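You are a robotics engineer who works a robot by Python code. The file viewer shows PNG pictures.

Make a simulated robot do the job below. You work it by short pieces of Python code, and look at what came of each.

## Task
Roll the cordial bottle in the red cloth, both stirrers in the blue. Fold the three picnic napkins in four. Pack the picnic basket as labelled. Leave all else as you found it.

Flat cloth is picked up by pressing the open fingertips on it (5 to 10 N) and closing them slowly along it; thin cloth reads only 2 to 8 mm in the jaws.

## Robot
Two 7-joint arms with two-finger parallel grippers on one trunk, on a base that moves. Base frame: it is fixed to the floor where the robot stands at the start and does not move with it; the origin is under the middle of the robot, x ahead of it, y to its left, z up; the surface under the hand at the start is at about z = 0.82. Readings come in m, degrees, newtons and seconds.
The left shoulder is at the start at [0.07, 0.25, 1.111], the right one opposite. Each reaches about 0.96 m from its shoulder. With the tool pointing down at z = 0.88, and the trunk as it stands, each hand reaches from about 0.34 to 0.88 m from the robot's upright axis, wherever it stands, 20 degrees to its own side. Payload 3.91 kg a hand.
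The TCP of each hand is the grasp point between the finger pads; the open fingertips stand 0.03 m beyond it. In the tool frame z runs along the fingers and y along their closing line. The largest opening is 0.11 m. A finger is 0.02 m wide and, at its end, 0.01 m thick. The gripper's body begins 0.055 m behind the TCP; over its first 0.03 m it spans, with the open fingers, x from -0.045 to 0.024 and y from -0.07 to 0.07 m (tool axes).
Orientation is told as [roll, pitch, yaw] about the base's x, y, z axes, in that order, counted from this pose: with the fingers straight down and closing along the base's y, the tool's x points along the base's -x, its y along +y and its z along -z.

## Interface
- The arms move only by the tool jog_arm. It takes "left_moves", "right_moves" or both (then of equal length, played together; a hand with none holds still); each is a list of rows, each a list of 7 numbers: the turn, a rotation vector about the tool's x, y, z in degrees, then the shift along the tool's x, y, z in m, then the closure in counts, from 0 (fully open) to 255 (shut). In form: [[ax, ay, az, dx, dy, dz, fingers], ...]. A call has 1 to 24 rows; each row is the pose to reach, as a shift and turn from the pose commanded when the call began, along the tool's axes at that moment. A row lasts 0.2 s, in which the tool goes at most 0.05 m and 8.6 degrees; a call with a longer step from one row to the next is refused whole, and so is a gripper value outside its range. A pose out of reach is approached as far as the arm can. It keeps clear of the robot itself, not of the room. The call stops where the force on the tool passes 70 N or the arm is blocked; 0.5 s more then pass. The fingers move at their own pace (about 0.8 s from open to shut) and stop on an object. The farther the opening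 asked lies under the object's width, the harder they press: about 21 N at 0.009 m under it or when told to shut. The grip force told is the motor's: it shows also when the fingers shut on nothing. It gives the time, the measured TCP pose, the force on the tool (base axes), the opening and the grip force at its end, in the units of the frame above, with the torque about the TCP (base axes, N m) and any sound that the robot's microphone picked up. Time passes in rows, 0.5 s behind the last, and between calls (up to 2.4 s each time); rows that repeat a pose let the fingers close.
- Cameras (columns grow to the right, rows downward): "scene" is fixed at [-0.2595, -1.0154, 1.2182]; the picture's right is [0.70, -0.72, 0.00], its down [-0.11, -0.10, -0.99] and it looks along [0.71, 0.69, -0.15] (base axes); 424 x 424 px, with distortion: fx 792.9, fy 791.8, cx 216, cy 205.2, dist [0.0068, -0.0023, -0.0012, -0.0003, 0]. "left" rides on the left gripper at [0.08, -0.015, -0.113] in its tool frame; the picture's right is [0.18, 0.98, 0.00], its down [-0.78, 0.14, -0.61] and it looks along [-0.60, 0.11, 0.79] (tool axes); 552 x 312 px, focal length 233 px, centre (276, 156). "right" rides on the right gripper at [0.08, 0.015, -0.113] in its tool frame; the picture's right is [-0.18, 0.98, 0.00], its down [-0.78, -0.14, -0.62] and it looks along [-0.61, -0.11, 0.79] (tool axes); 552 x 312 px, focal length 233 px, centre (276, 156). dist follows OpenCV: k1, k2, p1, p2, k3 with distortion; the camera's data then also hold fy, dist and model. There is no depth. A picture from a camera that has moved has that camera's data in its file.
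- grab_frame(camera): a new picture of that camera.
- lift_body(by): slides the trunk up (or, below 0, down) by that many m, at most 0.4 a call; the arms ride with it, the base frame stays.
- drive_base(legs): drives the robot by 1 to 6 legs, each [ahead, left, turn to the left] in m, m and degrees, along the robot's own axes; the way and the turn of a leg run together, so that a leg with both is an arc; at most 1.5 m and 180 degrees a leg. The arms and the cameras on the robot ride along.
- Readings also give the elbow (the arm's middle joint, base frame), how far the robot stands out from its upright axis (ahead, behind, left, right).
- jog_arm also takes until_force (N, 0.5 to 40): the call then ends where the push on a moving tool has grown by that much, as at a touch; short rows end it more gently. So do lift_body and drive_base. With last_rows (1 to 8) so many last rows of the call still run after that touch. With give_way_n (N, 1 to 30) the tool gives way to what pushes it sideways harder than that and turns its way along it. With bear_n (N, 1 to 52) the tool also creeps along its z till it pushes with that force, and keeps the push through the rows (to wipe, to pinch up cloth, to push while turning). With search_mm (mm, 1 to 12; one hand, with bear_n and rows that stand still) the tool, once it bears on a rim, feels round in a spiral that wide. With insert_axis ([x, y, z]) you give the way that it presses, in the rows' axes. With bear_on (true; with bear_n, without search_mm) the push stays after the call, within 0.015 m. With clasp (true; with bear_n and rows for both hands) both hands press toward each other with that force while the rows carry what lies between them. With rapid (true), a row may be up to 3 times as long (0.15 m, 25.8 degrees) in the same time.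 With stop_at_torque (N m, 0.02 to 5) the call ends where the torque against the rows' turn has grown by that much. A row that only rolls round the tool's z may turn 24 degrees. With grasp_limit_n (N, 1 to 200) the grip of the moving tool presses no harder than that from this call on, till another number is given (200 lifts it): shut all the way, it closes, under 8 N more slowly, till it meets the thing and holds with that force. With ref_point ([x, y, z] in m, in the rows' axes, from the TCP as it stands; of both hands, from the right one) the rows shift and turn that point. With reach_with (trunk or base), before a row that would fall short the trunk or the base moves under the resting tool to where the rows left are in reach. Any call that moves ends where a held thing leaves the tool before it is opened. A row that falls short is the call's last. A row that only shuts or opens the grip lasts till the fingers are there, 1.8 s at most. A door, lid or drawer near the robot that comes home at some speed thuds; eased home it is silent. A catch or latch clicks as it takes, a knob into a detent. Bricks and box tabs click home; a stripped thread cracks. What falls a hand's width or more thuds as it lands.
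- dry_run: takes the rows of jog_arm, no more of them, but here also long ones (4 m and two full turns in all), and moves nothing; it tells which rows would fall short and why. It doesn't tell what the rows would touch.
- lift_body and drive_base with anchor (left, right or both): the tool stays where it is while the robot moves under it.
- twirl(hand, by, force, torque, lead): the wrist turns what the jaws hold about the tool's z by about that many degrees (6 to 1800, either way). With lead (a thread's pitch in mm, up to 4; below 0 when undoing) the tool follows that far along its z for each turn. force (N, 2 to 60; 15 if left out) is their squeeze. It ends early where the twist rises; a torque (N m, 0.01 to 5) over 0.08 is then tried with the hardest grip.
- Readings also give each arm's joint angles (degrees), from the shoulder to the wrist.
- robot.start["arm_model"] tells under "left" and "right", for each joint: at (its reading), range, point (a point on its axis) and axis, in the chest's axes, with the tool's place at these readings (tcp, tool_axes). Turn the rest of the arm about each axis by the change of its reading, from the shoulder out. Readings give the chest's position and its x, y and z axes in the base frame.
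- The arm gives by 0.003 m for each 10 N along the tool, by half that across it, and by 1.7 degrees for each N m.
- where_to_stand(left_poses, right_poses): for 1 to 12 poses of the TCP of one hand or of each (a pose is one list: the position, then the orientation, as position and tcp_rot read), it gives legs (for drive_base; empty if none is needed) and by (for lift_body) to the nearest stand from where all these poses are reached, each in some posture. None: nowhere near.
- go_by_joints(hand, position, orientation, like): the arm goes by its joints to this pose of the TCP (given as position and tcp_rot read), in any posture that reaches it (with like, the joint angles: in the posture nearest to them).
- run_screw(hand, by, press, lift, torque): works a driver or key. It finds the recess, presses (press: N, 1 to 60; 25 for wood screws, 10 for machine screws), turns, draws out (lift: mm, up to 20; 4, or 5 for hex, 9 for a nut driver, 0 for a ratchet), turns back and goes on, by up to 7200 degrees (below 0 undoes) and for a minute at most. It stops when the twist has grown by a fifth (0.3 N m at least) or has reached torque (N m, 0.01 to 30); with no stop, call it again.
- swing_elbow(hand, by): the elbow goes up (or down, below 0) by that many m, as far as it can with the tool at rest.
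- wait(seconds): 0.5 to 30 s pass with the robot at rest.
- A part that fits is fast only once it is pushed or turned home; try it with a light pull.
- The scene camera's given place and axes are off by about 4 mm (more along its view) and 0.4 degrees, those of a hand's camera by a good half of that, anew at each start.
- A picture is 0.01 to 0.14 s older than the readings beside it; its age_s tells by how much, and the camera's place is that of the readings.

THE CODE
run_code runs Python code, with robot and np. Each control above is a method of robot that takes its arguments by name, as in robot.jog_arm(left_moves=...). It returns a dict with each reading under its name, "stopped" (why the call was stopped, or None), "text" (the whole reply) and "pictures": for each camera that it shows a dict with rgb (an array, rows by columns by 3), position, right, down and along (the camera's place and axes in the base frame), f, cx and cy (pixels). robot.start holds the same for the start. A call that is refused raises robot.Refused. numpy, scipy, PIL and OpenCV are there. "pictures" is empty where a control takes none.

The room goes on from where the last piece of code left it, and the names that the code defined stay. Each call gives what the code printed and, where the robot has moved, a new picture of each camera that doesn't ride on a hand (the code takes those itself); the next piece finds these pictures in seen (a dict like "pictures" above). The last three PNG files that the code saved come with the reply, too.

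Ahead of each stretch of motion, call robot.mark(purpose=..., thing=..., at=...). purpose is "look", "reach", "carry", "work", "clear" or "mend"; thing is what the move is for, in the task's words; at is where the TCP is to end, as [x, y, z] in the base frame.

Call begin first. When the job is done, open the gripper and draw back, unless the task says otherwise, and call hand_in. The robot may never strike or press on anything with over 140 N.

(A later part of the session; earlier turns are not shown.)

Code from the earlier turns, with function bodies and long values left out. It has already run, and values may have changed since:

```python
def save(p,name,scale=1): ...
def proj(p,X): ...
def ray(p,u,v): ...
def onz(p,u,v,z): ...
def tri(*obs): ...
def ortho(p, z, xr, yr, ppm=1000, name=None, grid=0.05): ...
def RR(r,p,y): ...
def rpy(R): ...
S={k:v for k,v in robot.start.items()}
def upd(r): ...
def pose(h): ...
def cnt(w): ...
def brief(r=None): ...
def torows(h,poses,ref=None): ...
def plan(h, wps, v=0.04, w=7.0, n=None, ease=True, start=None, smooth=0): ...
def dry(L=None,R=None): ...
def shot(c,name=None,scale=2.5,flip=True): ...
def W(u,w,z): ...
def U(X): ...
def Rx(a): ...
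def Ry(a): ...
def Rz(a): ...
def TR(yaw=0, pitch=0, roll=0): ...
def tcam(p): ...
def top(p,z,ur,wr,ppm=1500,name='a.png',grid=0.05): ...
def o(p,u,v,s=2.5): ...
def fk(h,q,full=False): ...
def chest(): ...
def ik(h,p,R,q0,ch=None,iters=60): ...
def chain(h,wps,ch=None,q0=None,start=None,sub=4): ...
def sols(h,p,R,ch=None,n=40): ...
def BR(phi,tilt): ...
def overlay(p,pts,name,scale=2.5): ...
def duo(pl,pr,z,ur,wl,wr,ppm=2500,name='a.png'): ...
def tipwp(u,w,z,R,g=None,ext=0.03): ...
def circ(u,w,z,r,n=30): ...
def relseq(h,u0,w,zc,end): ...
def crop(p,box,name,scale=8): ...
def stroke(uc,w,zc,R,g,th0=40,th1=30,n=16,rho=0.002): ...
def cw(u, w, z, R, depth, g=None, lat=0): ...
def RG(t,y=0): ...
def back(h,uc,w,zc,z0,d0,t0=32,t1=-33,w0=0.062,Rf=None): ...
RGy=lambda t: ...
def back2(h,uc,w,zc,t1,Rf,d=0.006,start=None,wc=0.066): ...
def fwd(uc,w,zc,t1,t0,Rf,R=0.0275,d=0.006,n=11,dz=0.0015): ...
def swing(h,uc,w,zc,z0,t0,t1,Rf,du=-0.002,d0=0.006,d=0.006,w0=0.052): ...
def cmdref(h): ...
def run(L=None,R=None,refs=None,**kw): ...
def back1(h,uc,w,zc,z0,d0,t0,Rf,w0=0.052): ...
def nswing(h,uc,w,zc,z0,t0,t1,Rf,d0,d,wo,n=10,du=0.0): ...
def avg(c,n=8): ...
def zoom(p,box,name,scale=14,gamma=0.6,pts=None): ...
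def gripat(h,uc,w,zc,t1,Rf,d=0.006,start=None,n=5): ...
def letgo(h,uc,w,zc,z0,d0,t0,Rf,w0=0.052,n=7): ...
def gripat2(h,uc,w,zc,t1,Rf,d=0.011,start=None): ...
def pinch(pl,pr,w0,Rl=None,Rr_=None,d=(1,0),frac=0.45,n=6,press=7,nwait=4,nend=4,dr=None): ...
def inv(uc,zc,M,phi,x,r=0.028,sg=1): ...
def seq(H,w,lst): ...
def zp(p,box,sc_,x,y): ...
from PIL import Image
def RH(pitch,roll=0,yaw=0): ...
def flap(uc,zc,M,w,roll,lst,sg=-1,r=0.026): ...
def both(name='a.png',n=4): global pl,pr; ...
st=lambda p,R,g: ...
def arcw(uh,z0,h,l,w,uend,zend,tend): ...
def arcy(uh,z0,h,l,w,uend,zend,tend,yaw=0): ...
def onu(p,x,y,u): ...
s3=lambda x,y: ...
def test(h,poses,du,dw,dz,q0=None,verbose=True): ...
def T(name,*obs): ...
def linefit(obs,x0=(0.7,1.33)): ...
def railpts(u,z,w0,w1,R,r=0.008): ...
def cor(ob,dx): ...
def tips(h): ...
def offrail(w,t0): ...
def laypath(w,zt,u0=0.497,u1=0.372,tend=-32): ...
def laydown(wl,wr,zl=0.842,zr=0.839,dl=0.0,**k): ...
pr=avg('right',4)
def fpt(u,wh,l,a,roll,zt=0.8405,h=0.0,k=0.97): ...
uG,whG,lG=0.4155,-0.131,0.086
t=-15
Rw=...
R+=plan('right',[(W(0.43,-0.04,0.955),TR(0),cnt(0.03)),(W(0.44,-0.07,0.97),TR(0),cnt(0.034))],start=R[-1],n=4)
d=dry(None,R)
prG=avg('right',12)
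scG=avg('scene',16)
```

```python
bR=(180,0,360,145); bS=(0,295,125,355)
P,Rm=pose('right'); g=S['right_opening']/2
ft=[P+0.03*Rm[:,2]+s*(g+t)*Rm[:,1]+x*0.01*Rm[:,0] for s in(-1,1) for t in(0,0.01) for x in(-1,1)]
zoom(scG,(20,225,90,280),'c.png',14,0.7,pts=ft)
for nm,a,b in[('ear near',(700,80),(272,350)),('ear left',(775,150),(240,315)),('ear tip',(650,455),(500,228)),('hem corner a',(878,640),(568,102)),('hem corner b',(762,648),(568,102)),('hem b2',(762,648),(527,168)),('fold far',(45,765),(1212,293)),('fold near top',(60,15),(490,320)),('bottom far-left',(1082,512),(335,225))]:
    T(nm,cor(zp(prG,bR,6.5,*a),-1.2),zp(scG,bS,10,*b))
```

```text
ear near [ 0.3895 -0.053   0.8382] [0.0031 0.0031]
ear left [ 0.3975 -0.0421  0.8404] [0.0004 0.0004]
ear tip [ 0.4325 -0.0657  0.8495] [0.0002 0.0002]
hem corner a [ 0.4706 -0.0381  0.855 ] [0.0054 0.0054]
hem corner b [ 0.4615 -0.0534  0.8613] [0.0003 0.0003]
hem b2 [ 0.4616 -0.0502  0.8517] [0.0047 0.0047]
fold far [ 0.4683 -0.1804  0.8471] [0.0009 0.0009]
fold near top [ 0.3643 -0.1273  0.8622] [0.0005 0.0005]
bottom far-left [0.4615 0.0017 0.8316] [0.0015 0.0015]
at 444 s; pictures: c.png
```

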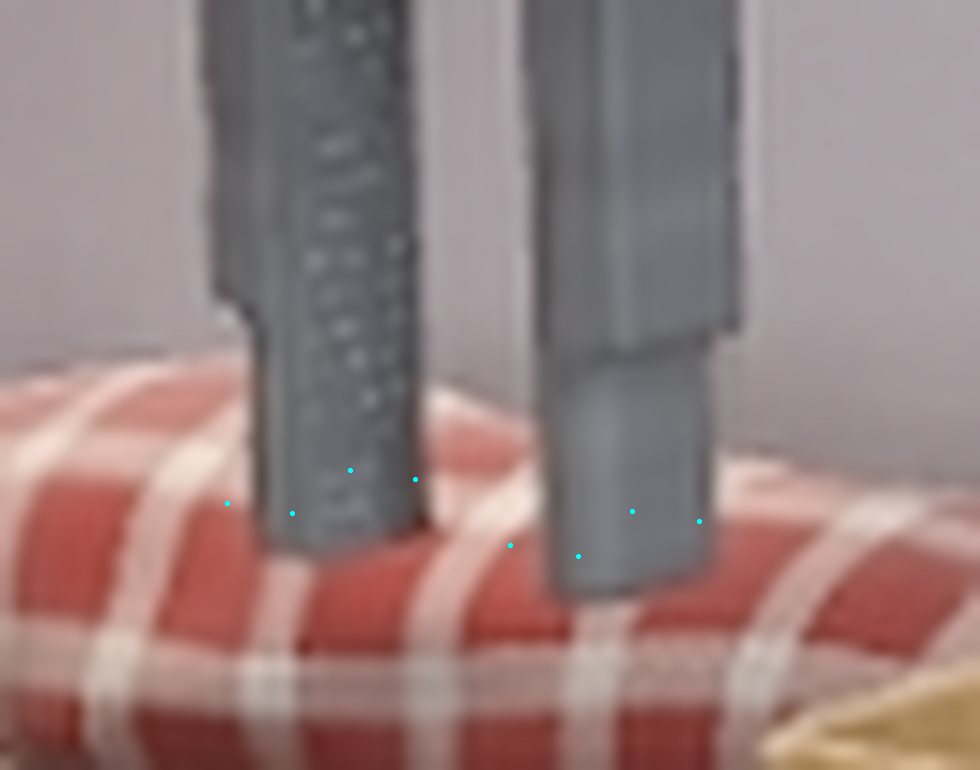

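```python
robot.mark(purpose="mend",thing="green picnic napkin",at=list(map(float,W(0.492,-0.137,0.895))))
R=plan('right',[(W(0.485,-0.13,0.925),TR(0),cnt(0.028)),(W(0.492,-0.137,0.897),TR(0),cnt(0.028))],n=6,smooth=1)
run(None,R)
pr=avg('right',10); zoom(pr,(190,0,400,170),'a.png',5.5,0.6)
top(pr,0.841,(0.42,0.53),(-0.20,-0.04),6000,'b.png',0.01)
sc=avg('scene',10); zoom(sc,(0,295,140,355),'c.png',9,0.6)
```

```text
t 446.0 stopped: None
  left [0.5126, 0.0934, 1.4099] [-42.0, -0.3, 102.5] F [-0.4, -0.4, 0.3] T [0.03, 0.03, 0.0] open 0.0409 ff 0.1 j [122.6, 42.6, -105.1, 109.0, -104.3, 72.1, -21.1] elb [0.1311, 0.334, 1.547]
  right [0.5102, -0.0259, 0.8967] [0.0, -0.1, 12.6] F [0.6, 0.0, 0.4] T [0.01, 0.09, 0.0] open 0.029 ff 0.0 j [64.3, -0.2, -95.4, 56.6, 70.3, -71.8, 61.7] elb [0.392, -0.3599, 1.21]
at 446 s; pictures: scene, a.png, b.png, c.png
```

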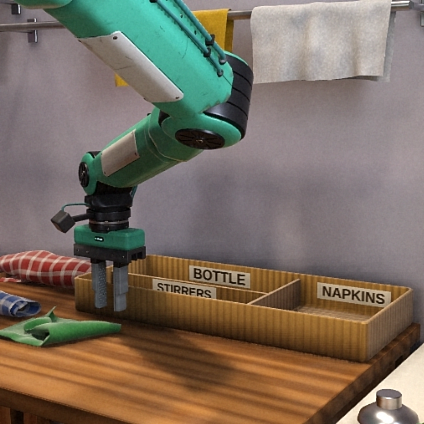

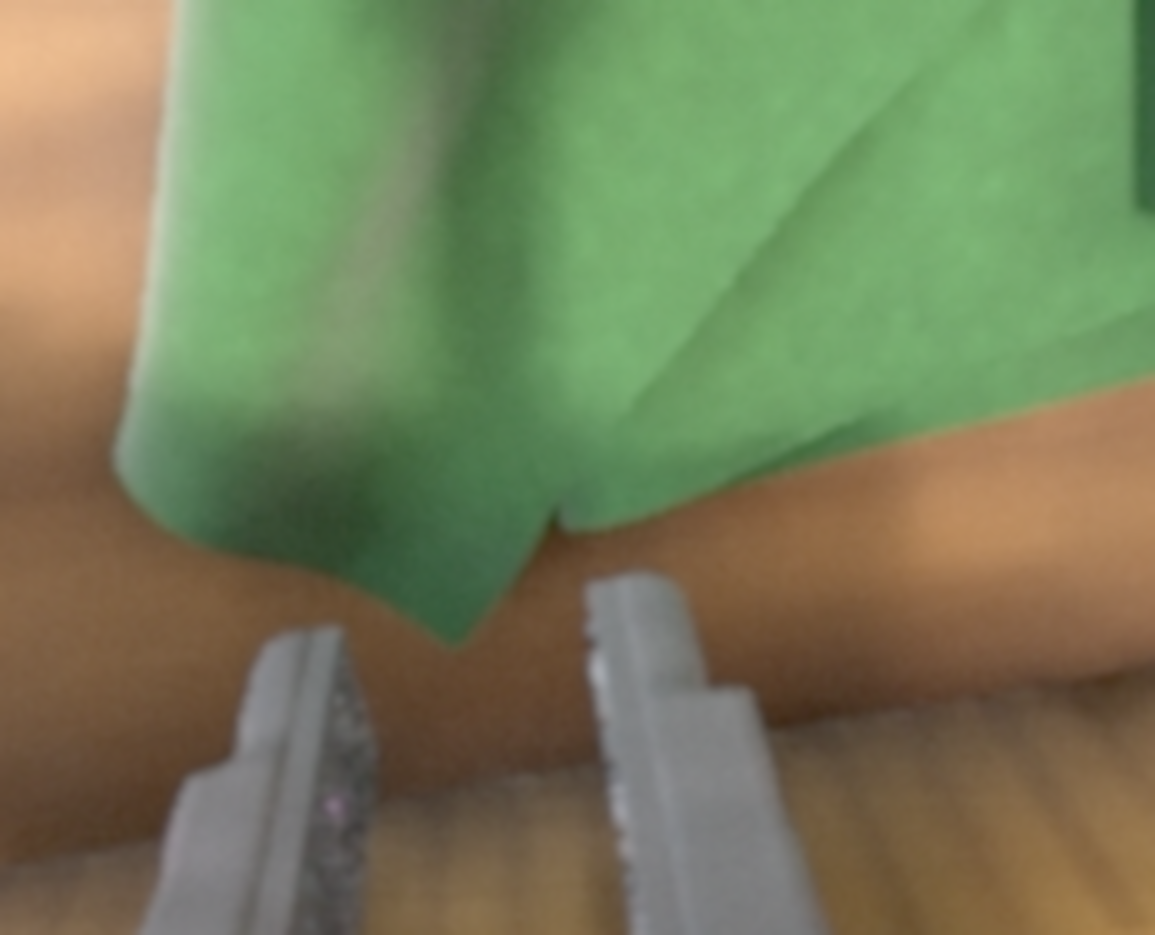

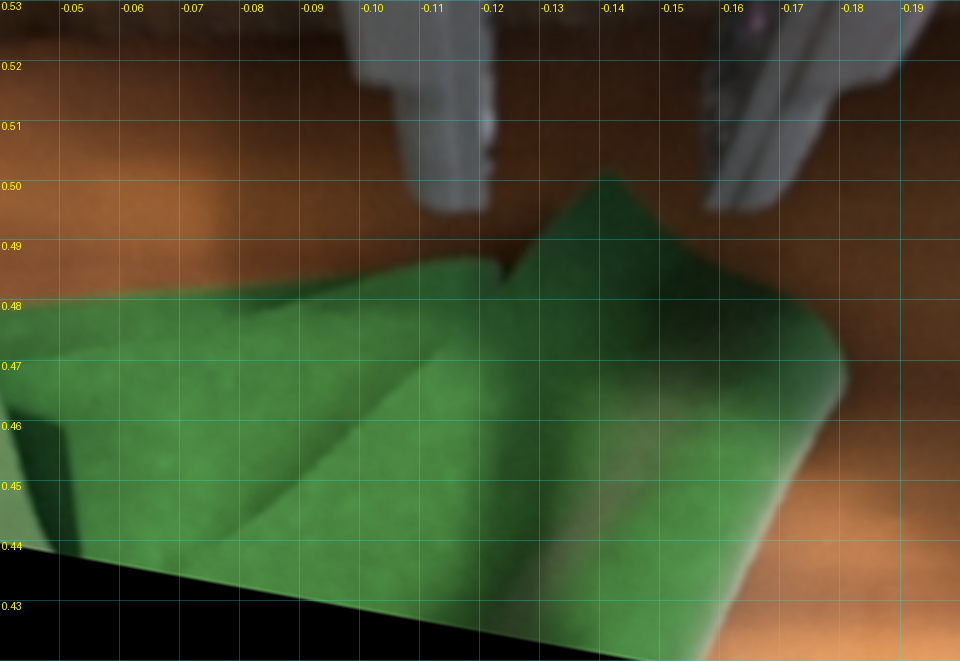

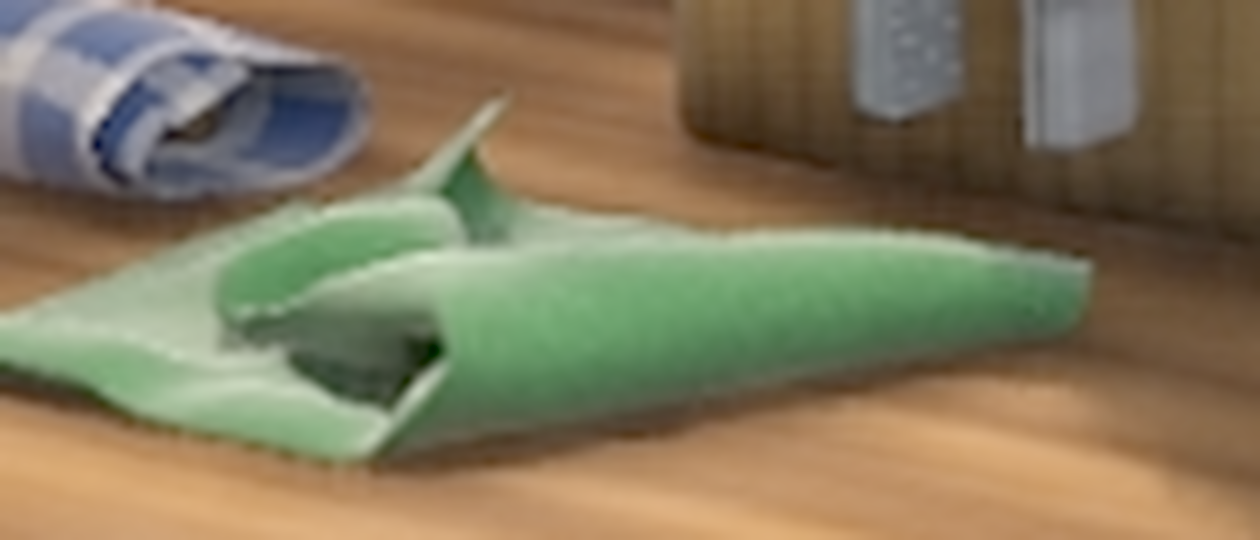

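```python
pR=(0.479,-0.1425,0.870)
robot.mark(purpose="mend",thing="green picnic napkin",at=list(map(float,W(*pR))))
R=plan('right',[(W(0.483,-0.141,0.894),TR(70),cnt(0.028)),(W(0.479,-0.1425,0.888),TR(90),cnt(0.028))],n=12,w=8,ease=False)
R+=plan('right',[(W(pR[0],pR[1],pR[2]+0.002),TR(90),cnt(0.028))],start=R[-1],n=3,ease=False)
d=dry(None,R)
if 'every row' in d['text']:
    run(None,R)
    pr0=avg('right',4)
    pinch(None,pR,0.028,Rr_=TR(90),d=(-1,0),press=6,n=6,nwait=3)
    pr=avg('right',4); Image.fromarray(np.vstack([pr0['rgb'],pr['rgb']]).astype(np.uint8)).resize((1104,1248),Image.LANCZOS).save('a.png')
    sc=avg('scene',10); zoom(sc,(0,295,140,355),'c.png',9,0.6); print(tips('right'))
```

```text
every row is in reach
t 449.3 stopped: None
  left [0.5126, 0.0935, 1.4099] [-42.0, -0.3, 102.5] F [-0.3, -0.3, 0.2] T [0.02, 0.03, -0.01] open 0.0409 ff 0.1 j [122.6, 42.6, -105.1, 109.0, -104.3, 72.1, -21.1] elb [0.1311, 0.334, 1.547]
  right [0.4984, -0.0335, 0.8722] [-0.1, 0.0, 102.6] F [0.6, 0.0, 0.1] T [0.01, 0.08, -0.01] open 0.029 ff 0.1 j [65.4, -0.2, -102.7, 57.0, 74.5, -66.6, -26.3] elb [0.3951, -0.36, 1.215]
t 452.1 stopped: None
  left [0.5123, 0.0933, 1.41] [-42.0, -0.3, 102.5] F [-0.1, -0.7, -0.1] T [0.07, 0.03, 0.02] open 0.0409 ff 0.1 j [122.6, 42.6, -105.1, 108.9, -104.3, 72.1, -21.1] elb [0.1311, 0.334, 1.547]
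  right [0.4886, -0.0359, 0.8693] [0.1, -0.2, 102.7] F [2.2, 0.2, 6.2] T [0.05, 0.08, -0.01] open 0.002 ff 8.1 j [64.9, 0.4, -102.7, 58.9, 73.7, -66.7, -25.0] elb [0.3939, -0.3649, 1.2121]
[ 0.4687 -0.1423  0.8393]
at 452 s; pictures: scene, a.png, c.png
```

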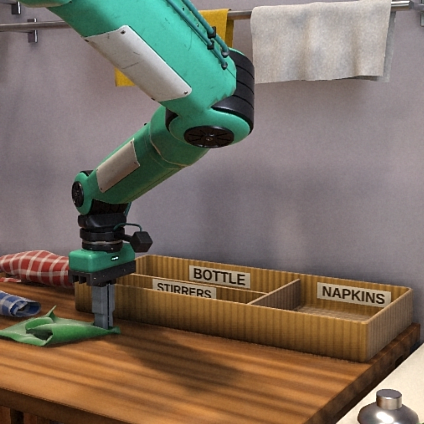

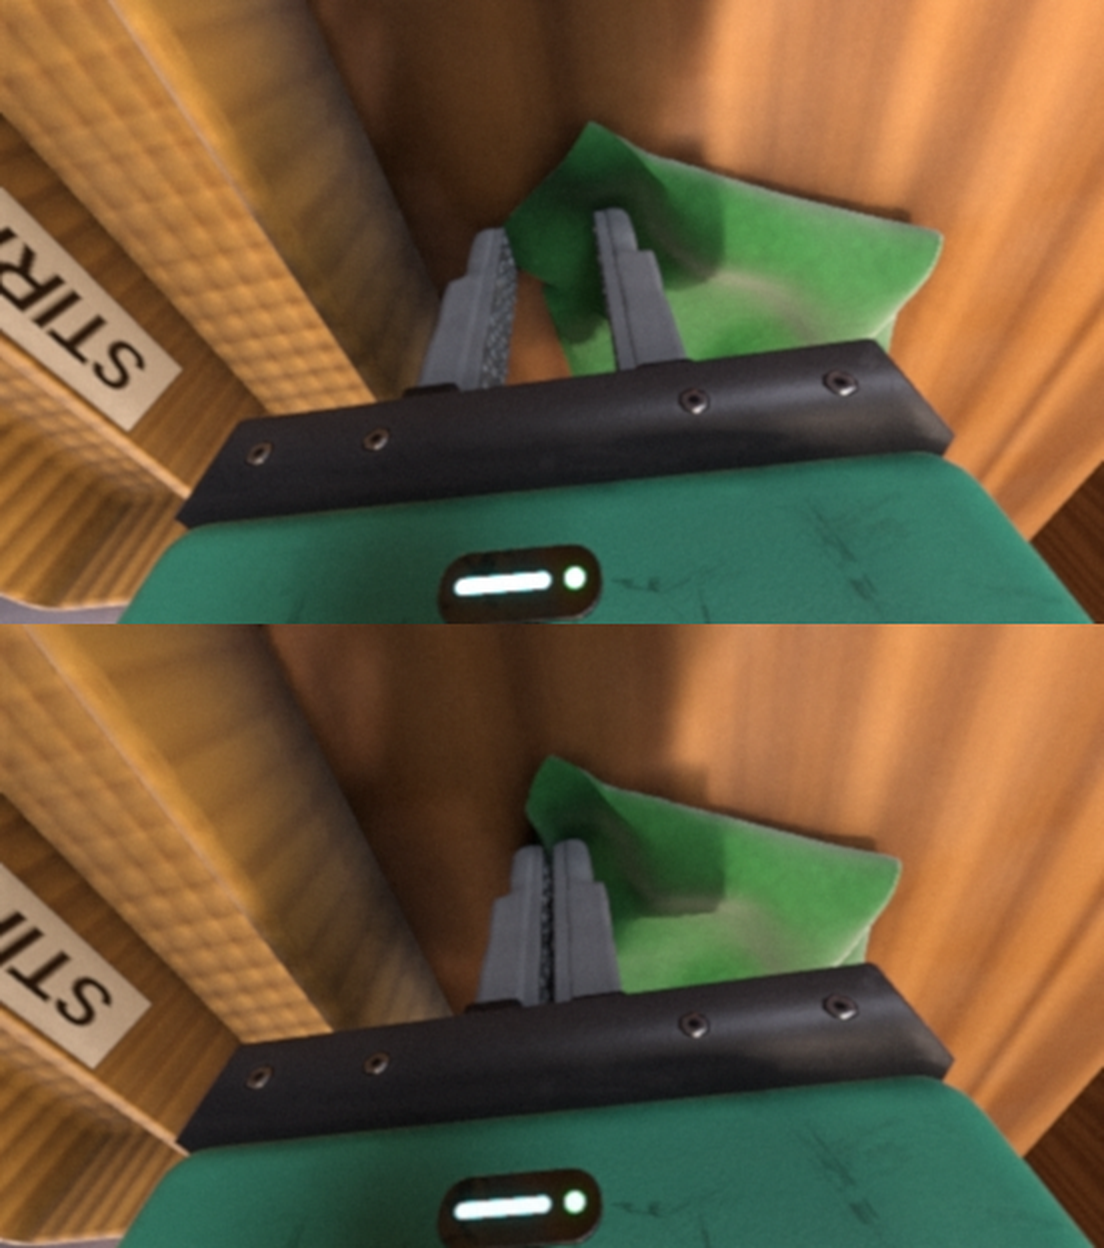

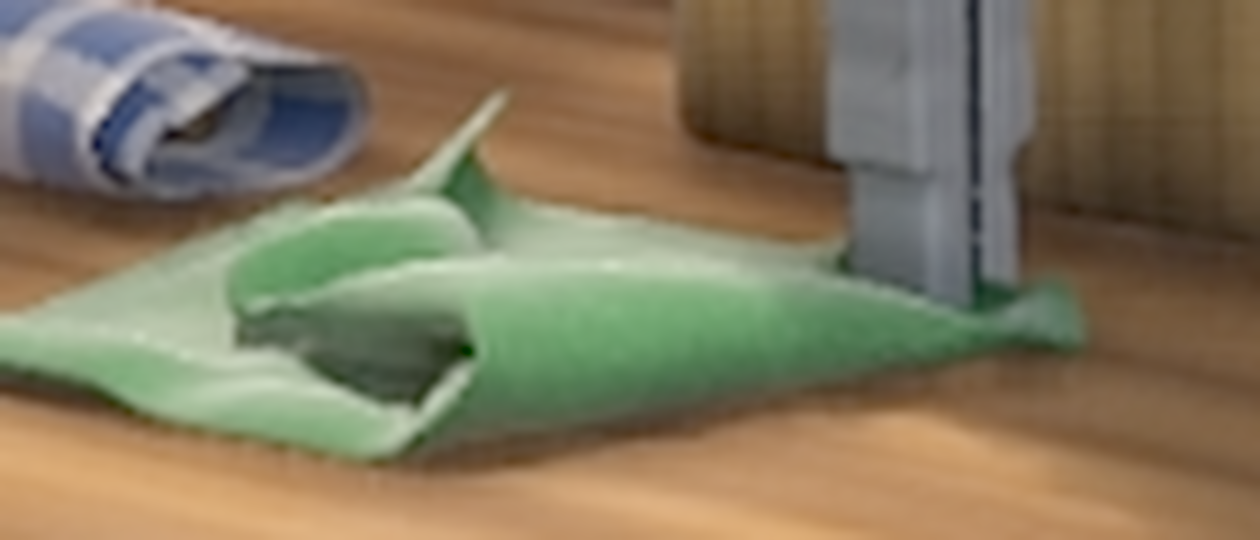

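```python
robot.mark(purpose="mend",thing="green picnic napkin",at=list(map(float,W(0.453,-0.033,0.882))))
R=plan('right',[tipwp(0.468,-0.138,0.858,TR(93),255),tipwp(0.466,-0.11,0.864,TR(108),255),tipwp(0.463,-0.082,0.857,TR(120),255)],n=7,v=0.015,smooth=1)
run(None,R)
both('a.png',4)
sc=avg('scene',10); zoom(sc,(0,295,140,355),'c.png',9,0.6); print(tips('right'))
```

```text
t 454.0 stopped: None
  left [0.5126, 0.0933, 1.4099] [-42.0, -0.3, 102.5] F [-0.1, -0.4, 0.2] T [0.03, 0.06, 0.0] open 0.0409 ff 0.0 j [122.6, 42.6, -105.1, 109.0, -104.4, 72.1, -21.0] elb [0.132, 0.334, 1.5471]
  right [0.4684, 0.0212, 0.8856] [0.0, 0.1, 132.5] F [0.6, -0.4, 0.1] T [0.05, 0.08, -0.01] open 0.002 ff 8.0 j [66.1, -7.3, -103.8, 53.1, 76.0, -67.8, -53.4] elb [0.38, -0.313, 1.2218]
[ 0.4616 -0.0823  0.8556]
at 454 s; pictures: scene, a.png, c.png
```

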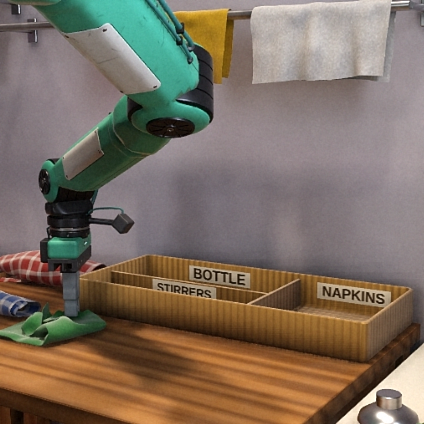

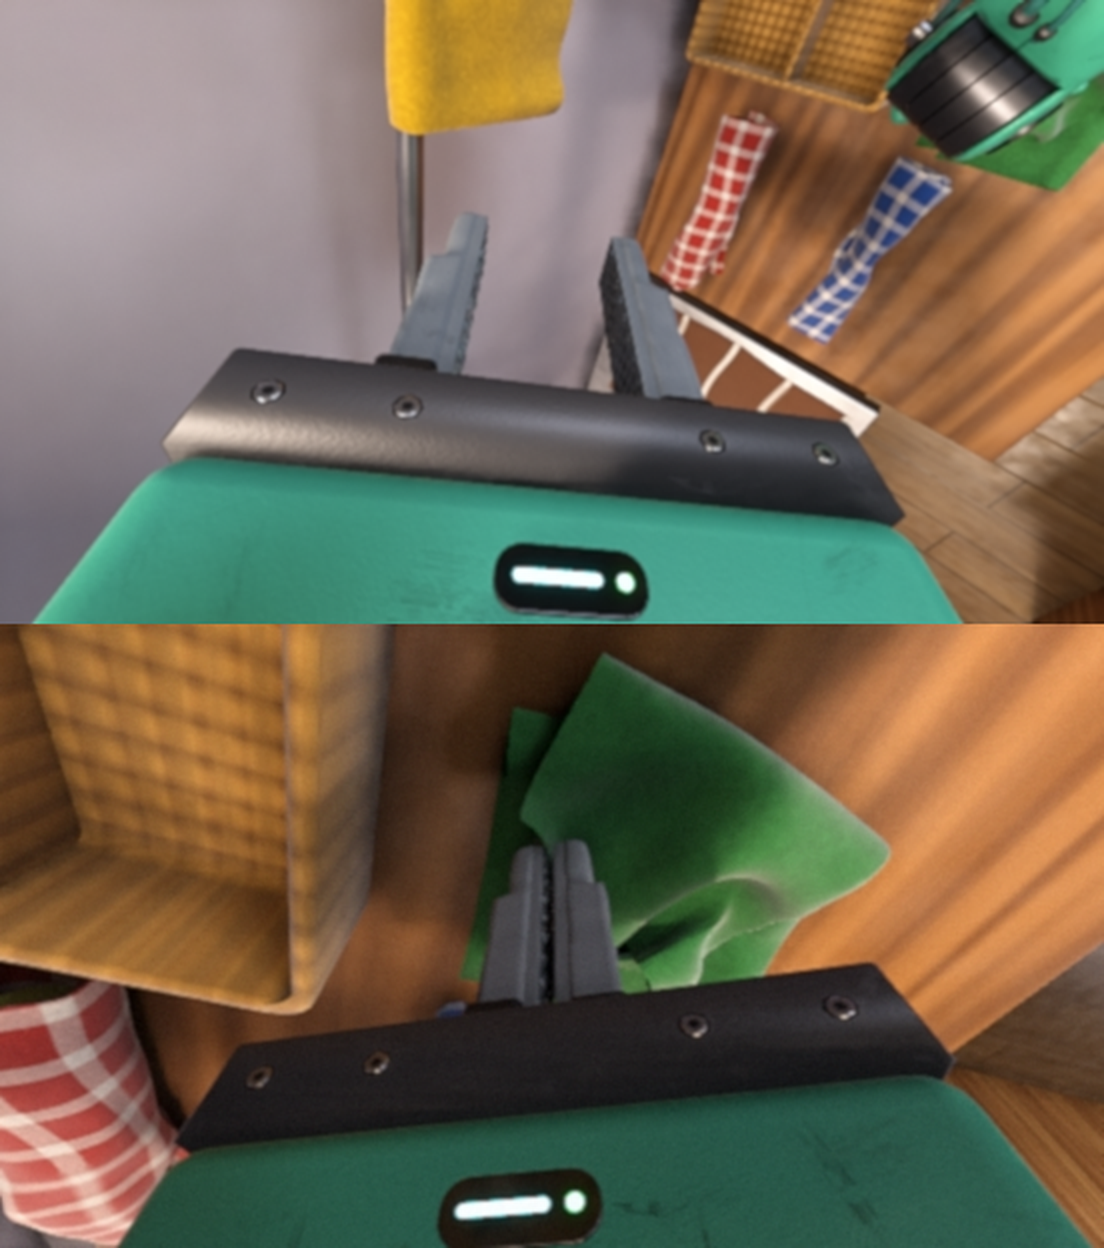

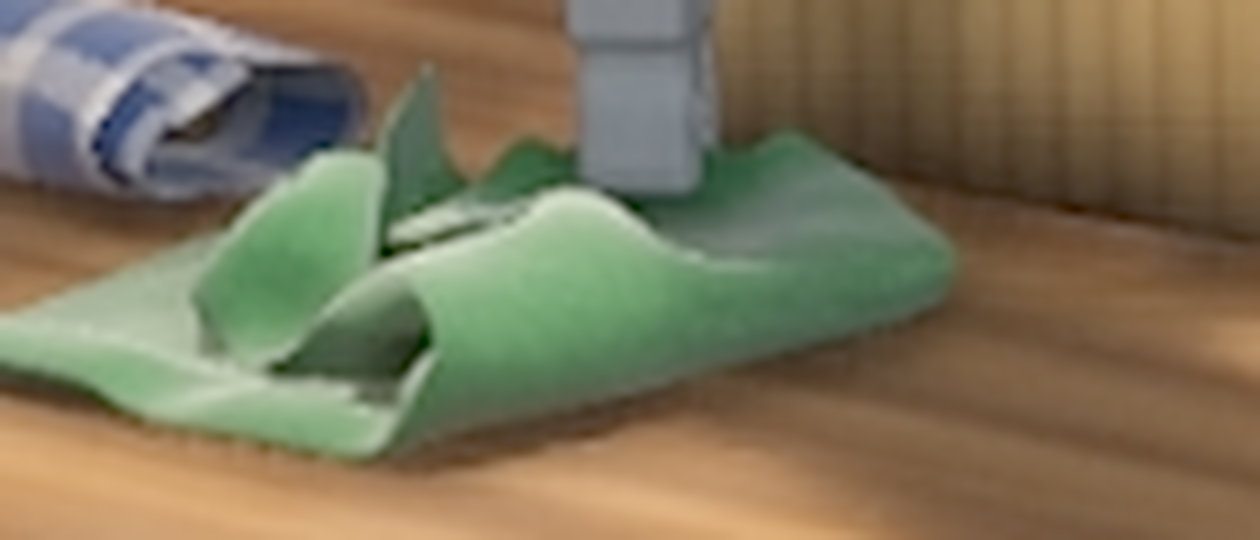

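```python
R=plan('right',[tipwp(0.459,-0.058,0.853,TR(127),255),tipwp(0.455,-0.033,0.851,TR(132),255)],n=6,v=0.012)
d=dry(None,R)
if 'every row' in d['text']:
    run(None,R)
    both('a.png',4)
    sc=avg('scene',10); zoom(sc,(0,295,140,355),'c.png',9,0.6); print(tips('right'))
```

```text
every row is in reach
t 455.7 stopped: None
  left [0.5126, 0.0932, 1.41] [-42.0, -0.3, 102.5] F [-0.2, -0.6, 0.3] T [0.04, 0.05, 0.01] open 0.0409 ff 0.1 j [122.6, 42.5, -105.1, 108.9, -104.3, 72.1, -21.0] elb [0.132, 0.334, 1.5471]
  right [0.451, 0.0683, 0.8811] [0.0, 0.2, 145.1] F [0.6, -0.3, 0.1] T [0.04, 0.09, -0.01] open 0.002 ff 8.4 j [64.2, -15.6, -103.4, 42.7, 76.2, -68.0, -68.1] elb [0.3501, -0.262, 1.216]
[ 0.4551 -0.0326  0.8511]
at 456 s; pictures: scene, a.png, c.png
```

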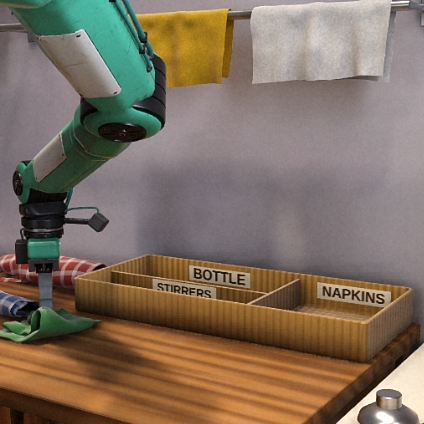

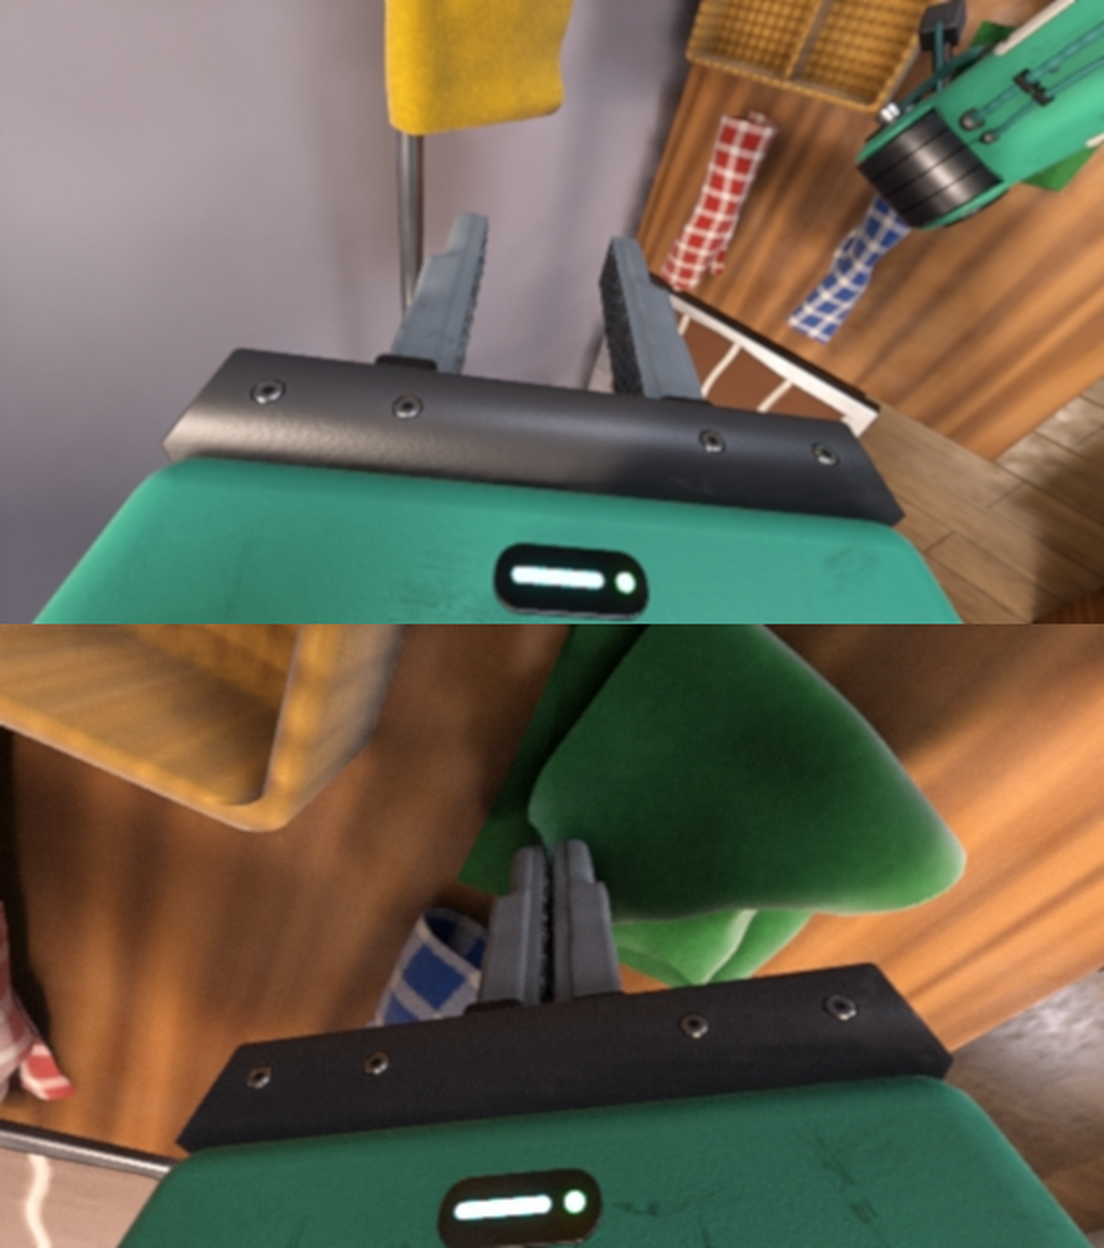

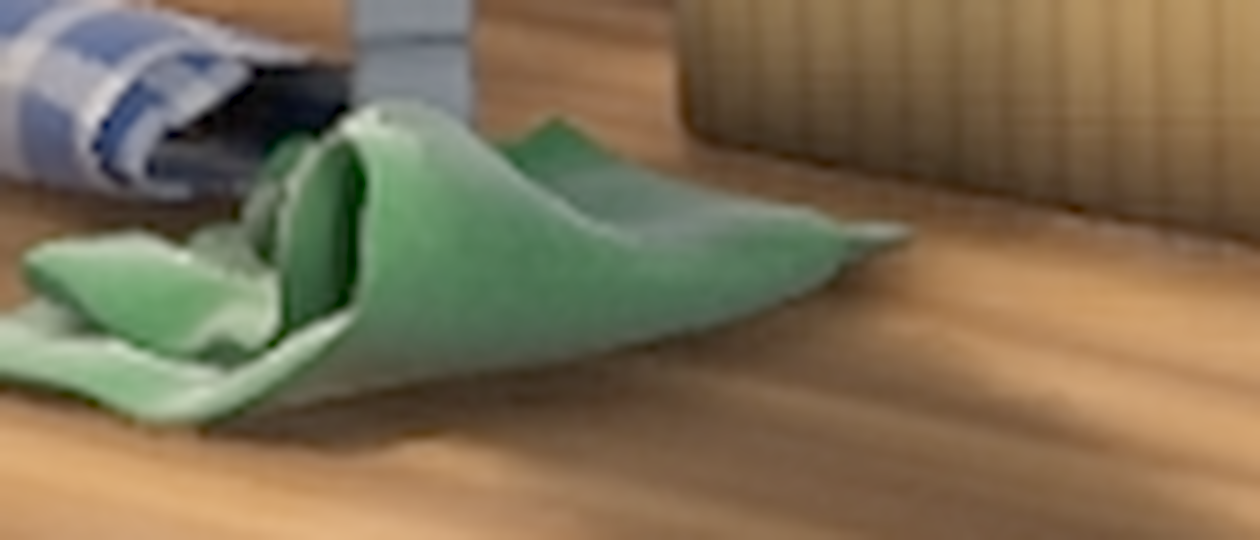

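```python
pr=avg('right',10); top(pr,0.843,(0.30,0.52),(-0.18,0.04),4000,'b.png',0.02)
pl=avg('left',12); zoom(pl,(440,0,552,120),'a.png',8,0.6)
sc=avg('scene',12); zoom(sc,(0,295,110,355),'c.png',11,0.6)
bS=(0,295,140,355); bR0=(0,0,552,312)
def scc(x,y,s=9,b=bS): return (sc,b[0]+x/s-0.5-1.7,b[1]+y/s-0.5-3.4)
T('loop top',cor(o(pr,962,862-624,2),-1.2),scc(375,115))
for nm,x,y in[('A',22,262),('inner fold',908,232),('F1 bottom',170,420),('outer fold far',840,245)]: print(nm,U(onz(*scc(x,y),0.843)),U(onz(*scc(x,y),0.853)))
```

```text
loop top [ 0.3763 -0.1042  0.8889] [0.0039 0.0039]
A [0.3948 0.0059 0.843 ] [ 0.3716 -0.0191  0.853 ]
inner fold [ 0.4919 -0.1173  0.843 ] [ 0.4661 -0.139   0.853 ]
F1 bottom [ 0.3439 -0.0823  0.843 ] [ 0.322 -0.105  0.853]
outer fold far [ 0.4792 -0.112   0.843 ] [ 0.4537 -0.1339  0.853 ]
at 456 s; pictures: b.png, a.png, c.png
```

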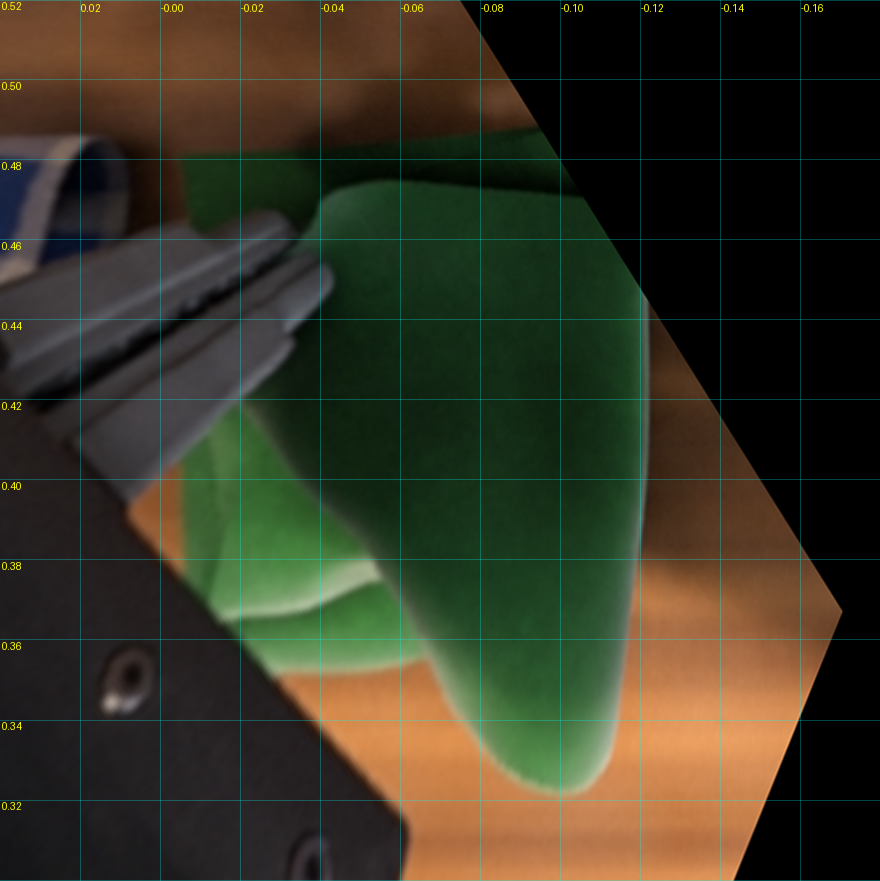

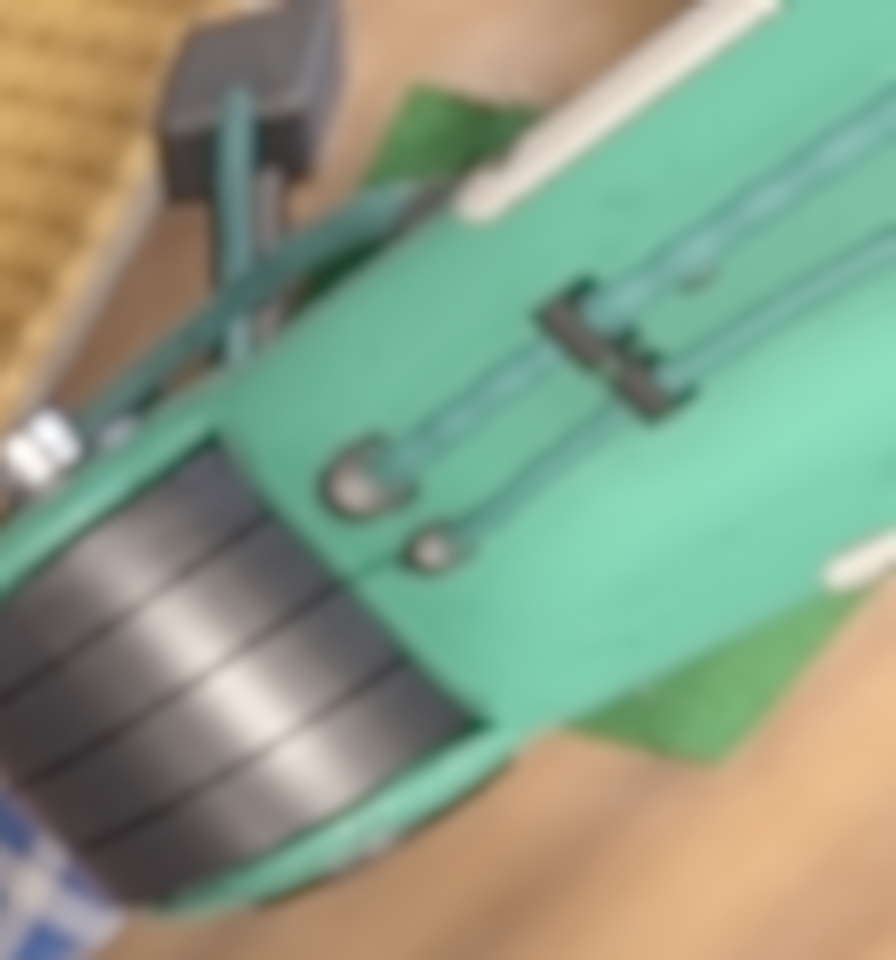

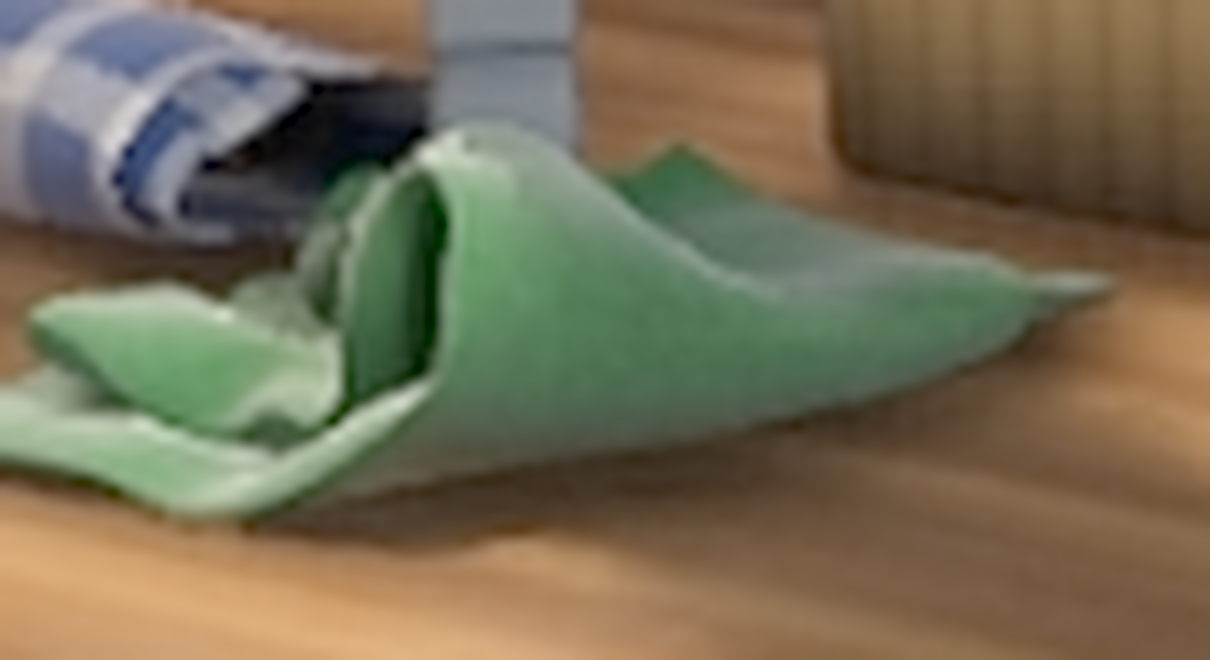

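```python
R=plan('right',[tipwp(0.447,-0.050,0.852,TR(128),255)],n=4,v=0.012)
run(None,R)
pr=avg('right',6); top(pr,0.843,(0.30,0.52),(-0.18,0.04),4000,'b.png',0.02)
sc=avg('scene',10); zoom(sc,(0,295,110,355),'c.png',11,0.6); print(tips('right'))
```

```text
t 456.8 stopped: None
  left [0.5125, 0.0934, 1.4099] [-42.0, -0.3, 102.5] F [-0.4, -0.3, 0.2] T [0.02, 0.02, -0.02] open 0.0409 ff 0.1 j [122.6, 42.6, -105.1, 109.0, -104.4, 72.1, -21.0] elb [0.132, 0.334, 1.5471]
  right [0.4468, 0.0487, 0.8828] [0.0, -0.1, 140.7] F [0.6, -0.1, 0.0] T [0.03, 0.09, -0.01] open 0.002 ff 8.0 j [64.7, -11.3, -103.3, 50.0, 75.0, -68.3, -60.5] elb [0.3652, -0.288, 1.2159]
[ 0.4465 -0.0507  0.8528]
at 457 s; pictures: scene, b.png, c.png
```

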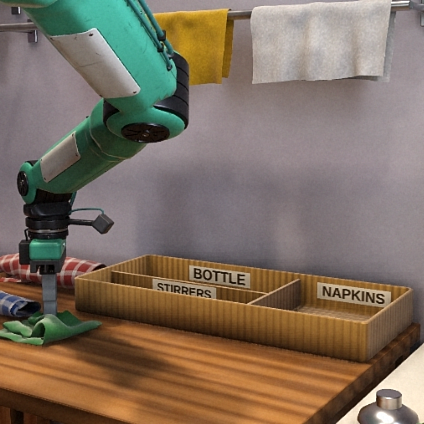

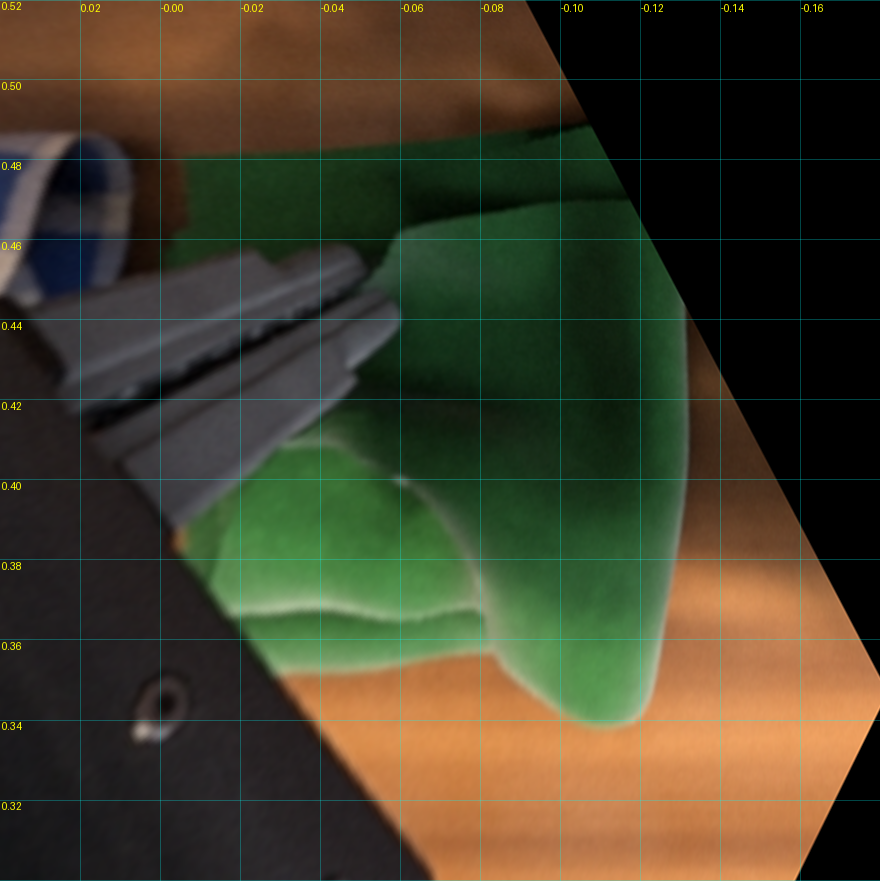

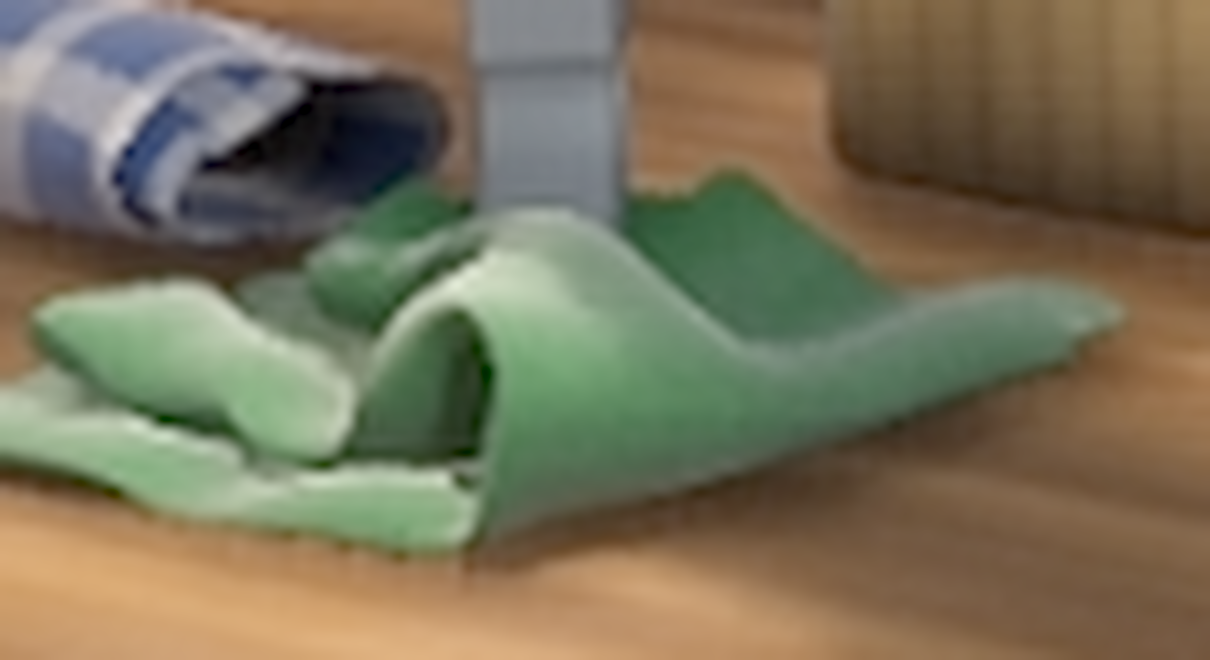

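```python
robot.mark(purpose="clear",thing="green picnic napkin",at=list(map(float,W(0.45,-0.09,0.97))))
R=[tipwp(0.450,-0.049,0.852,TR(128),255),tipwp(0.453,-0.047,0.851,TR(128),255),tipwp(0.453,-0.047,0.851,TR(128),cnt(0.013))]
R+=plan('right',[tipwp(0.462,-0.039,0.852,TR(128),cnt(0.013)),tipwp(0.474,-0.029,0.858,TR(128),cnt(0.013)),tipwp(0.478,-0.028,0.88,TR(125),cnt(0.016))],start=R[-1],n=5,ease=False)
R+=plan('right',[(W(0.45,-0.07,0.96),TR(105),cnt(0.03)),(W(0.42,-0.12,0.985),TR(90),cnt(0.034))],start=R[-1],n=7,smooth=1)
d=dry(None,R)
if 'every row' in d['text']:
    run(None,R); both('a.png',6)
    top(pr,0.846,(0.30,0.52),(-0.18,0.04),4000,'b.png',0.02)
    sc=avg('scene',10); zoom(sc,(0,295,110,355),'c.png',11,0.6)
```

```text
every row is in reach
t 460.6 stopped: None
  left [0.5126, 0.0937, 1.4098] [-42.0, -0.3, 102.5] F [-0.3, -0.7, -0.2] T [0.06, 0.0, 0.03] open 0.0409 ff 0.0 j [122.6, 42.7, -105.1, 109.0, -104.3, 72.1, -21.1] elb [0.1311, 0.3342, 1.547]
  right [0.4362, -0.0238, 0.9851] [0.3, 0.2, 102.6] F [0.6, 0.0, -0.1] T [0.02, 0.1, -0.01] open 0.034 ff 0.1 j [73.8, 4.1, -100.1, 79.4, 75.8, -76.5, -11.1] elb [0.422, -0.384, 1.2701]
at 461 s; pictures: scene, a.png, b.png, c.png
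```

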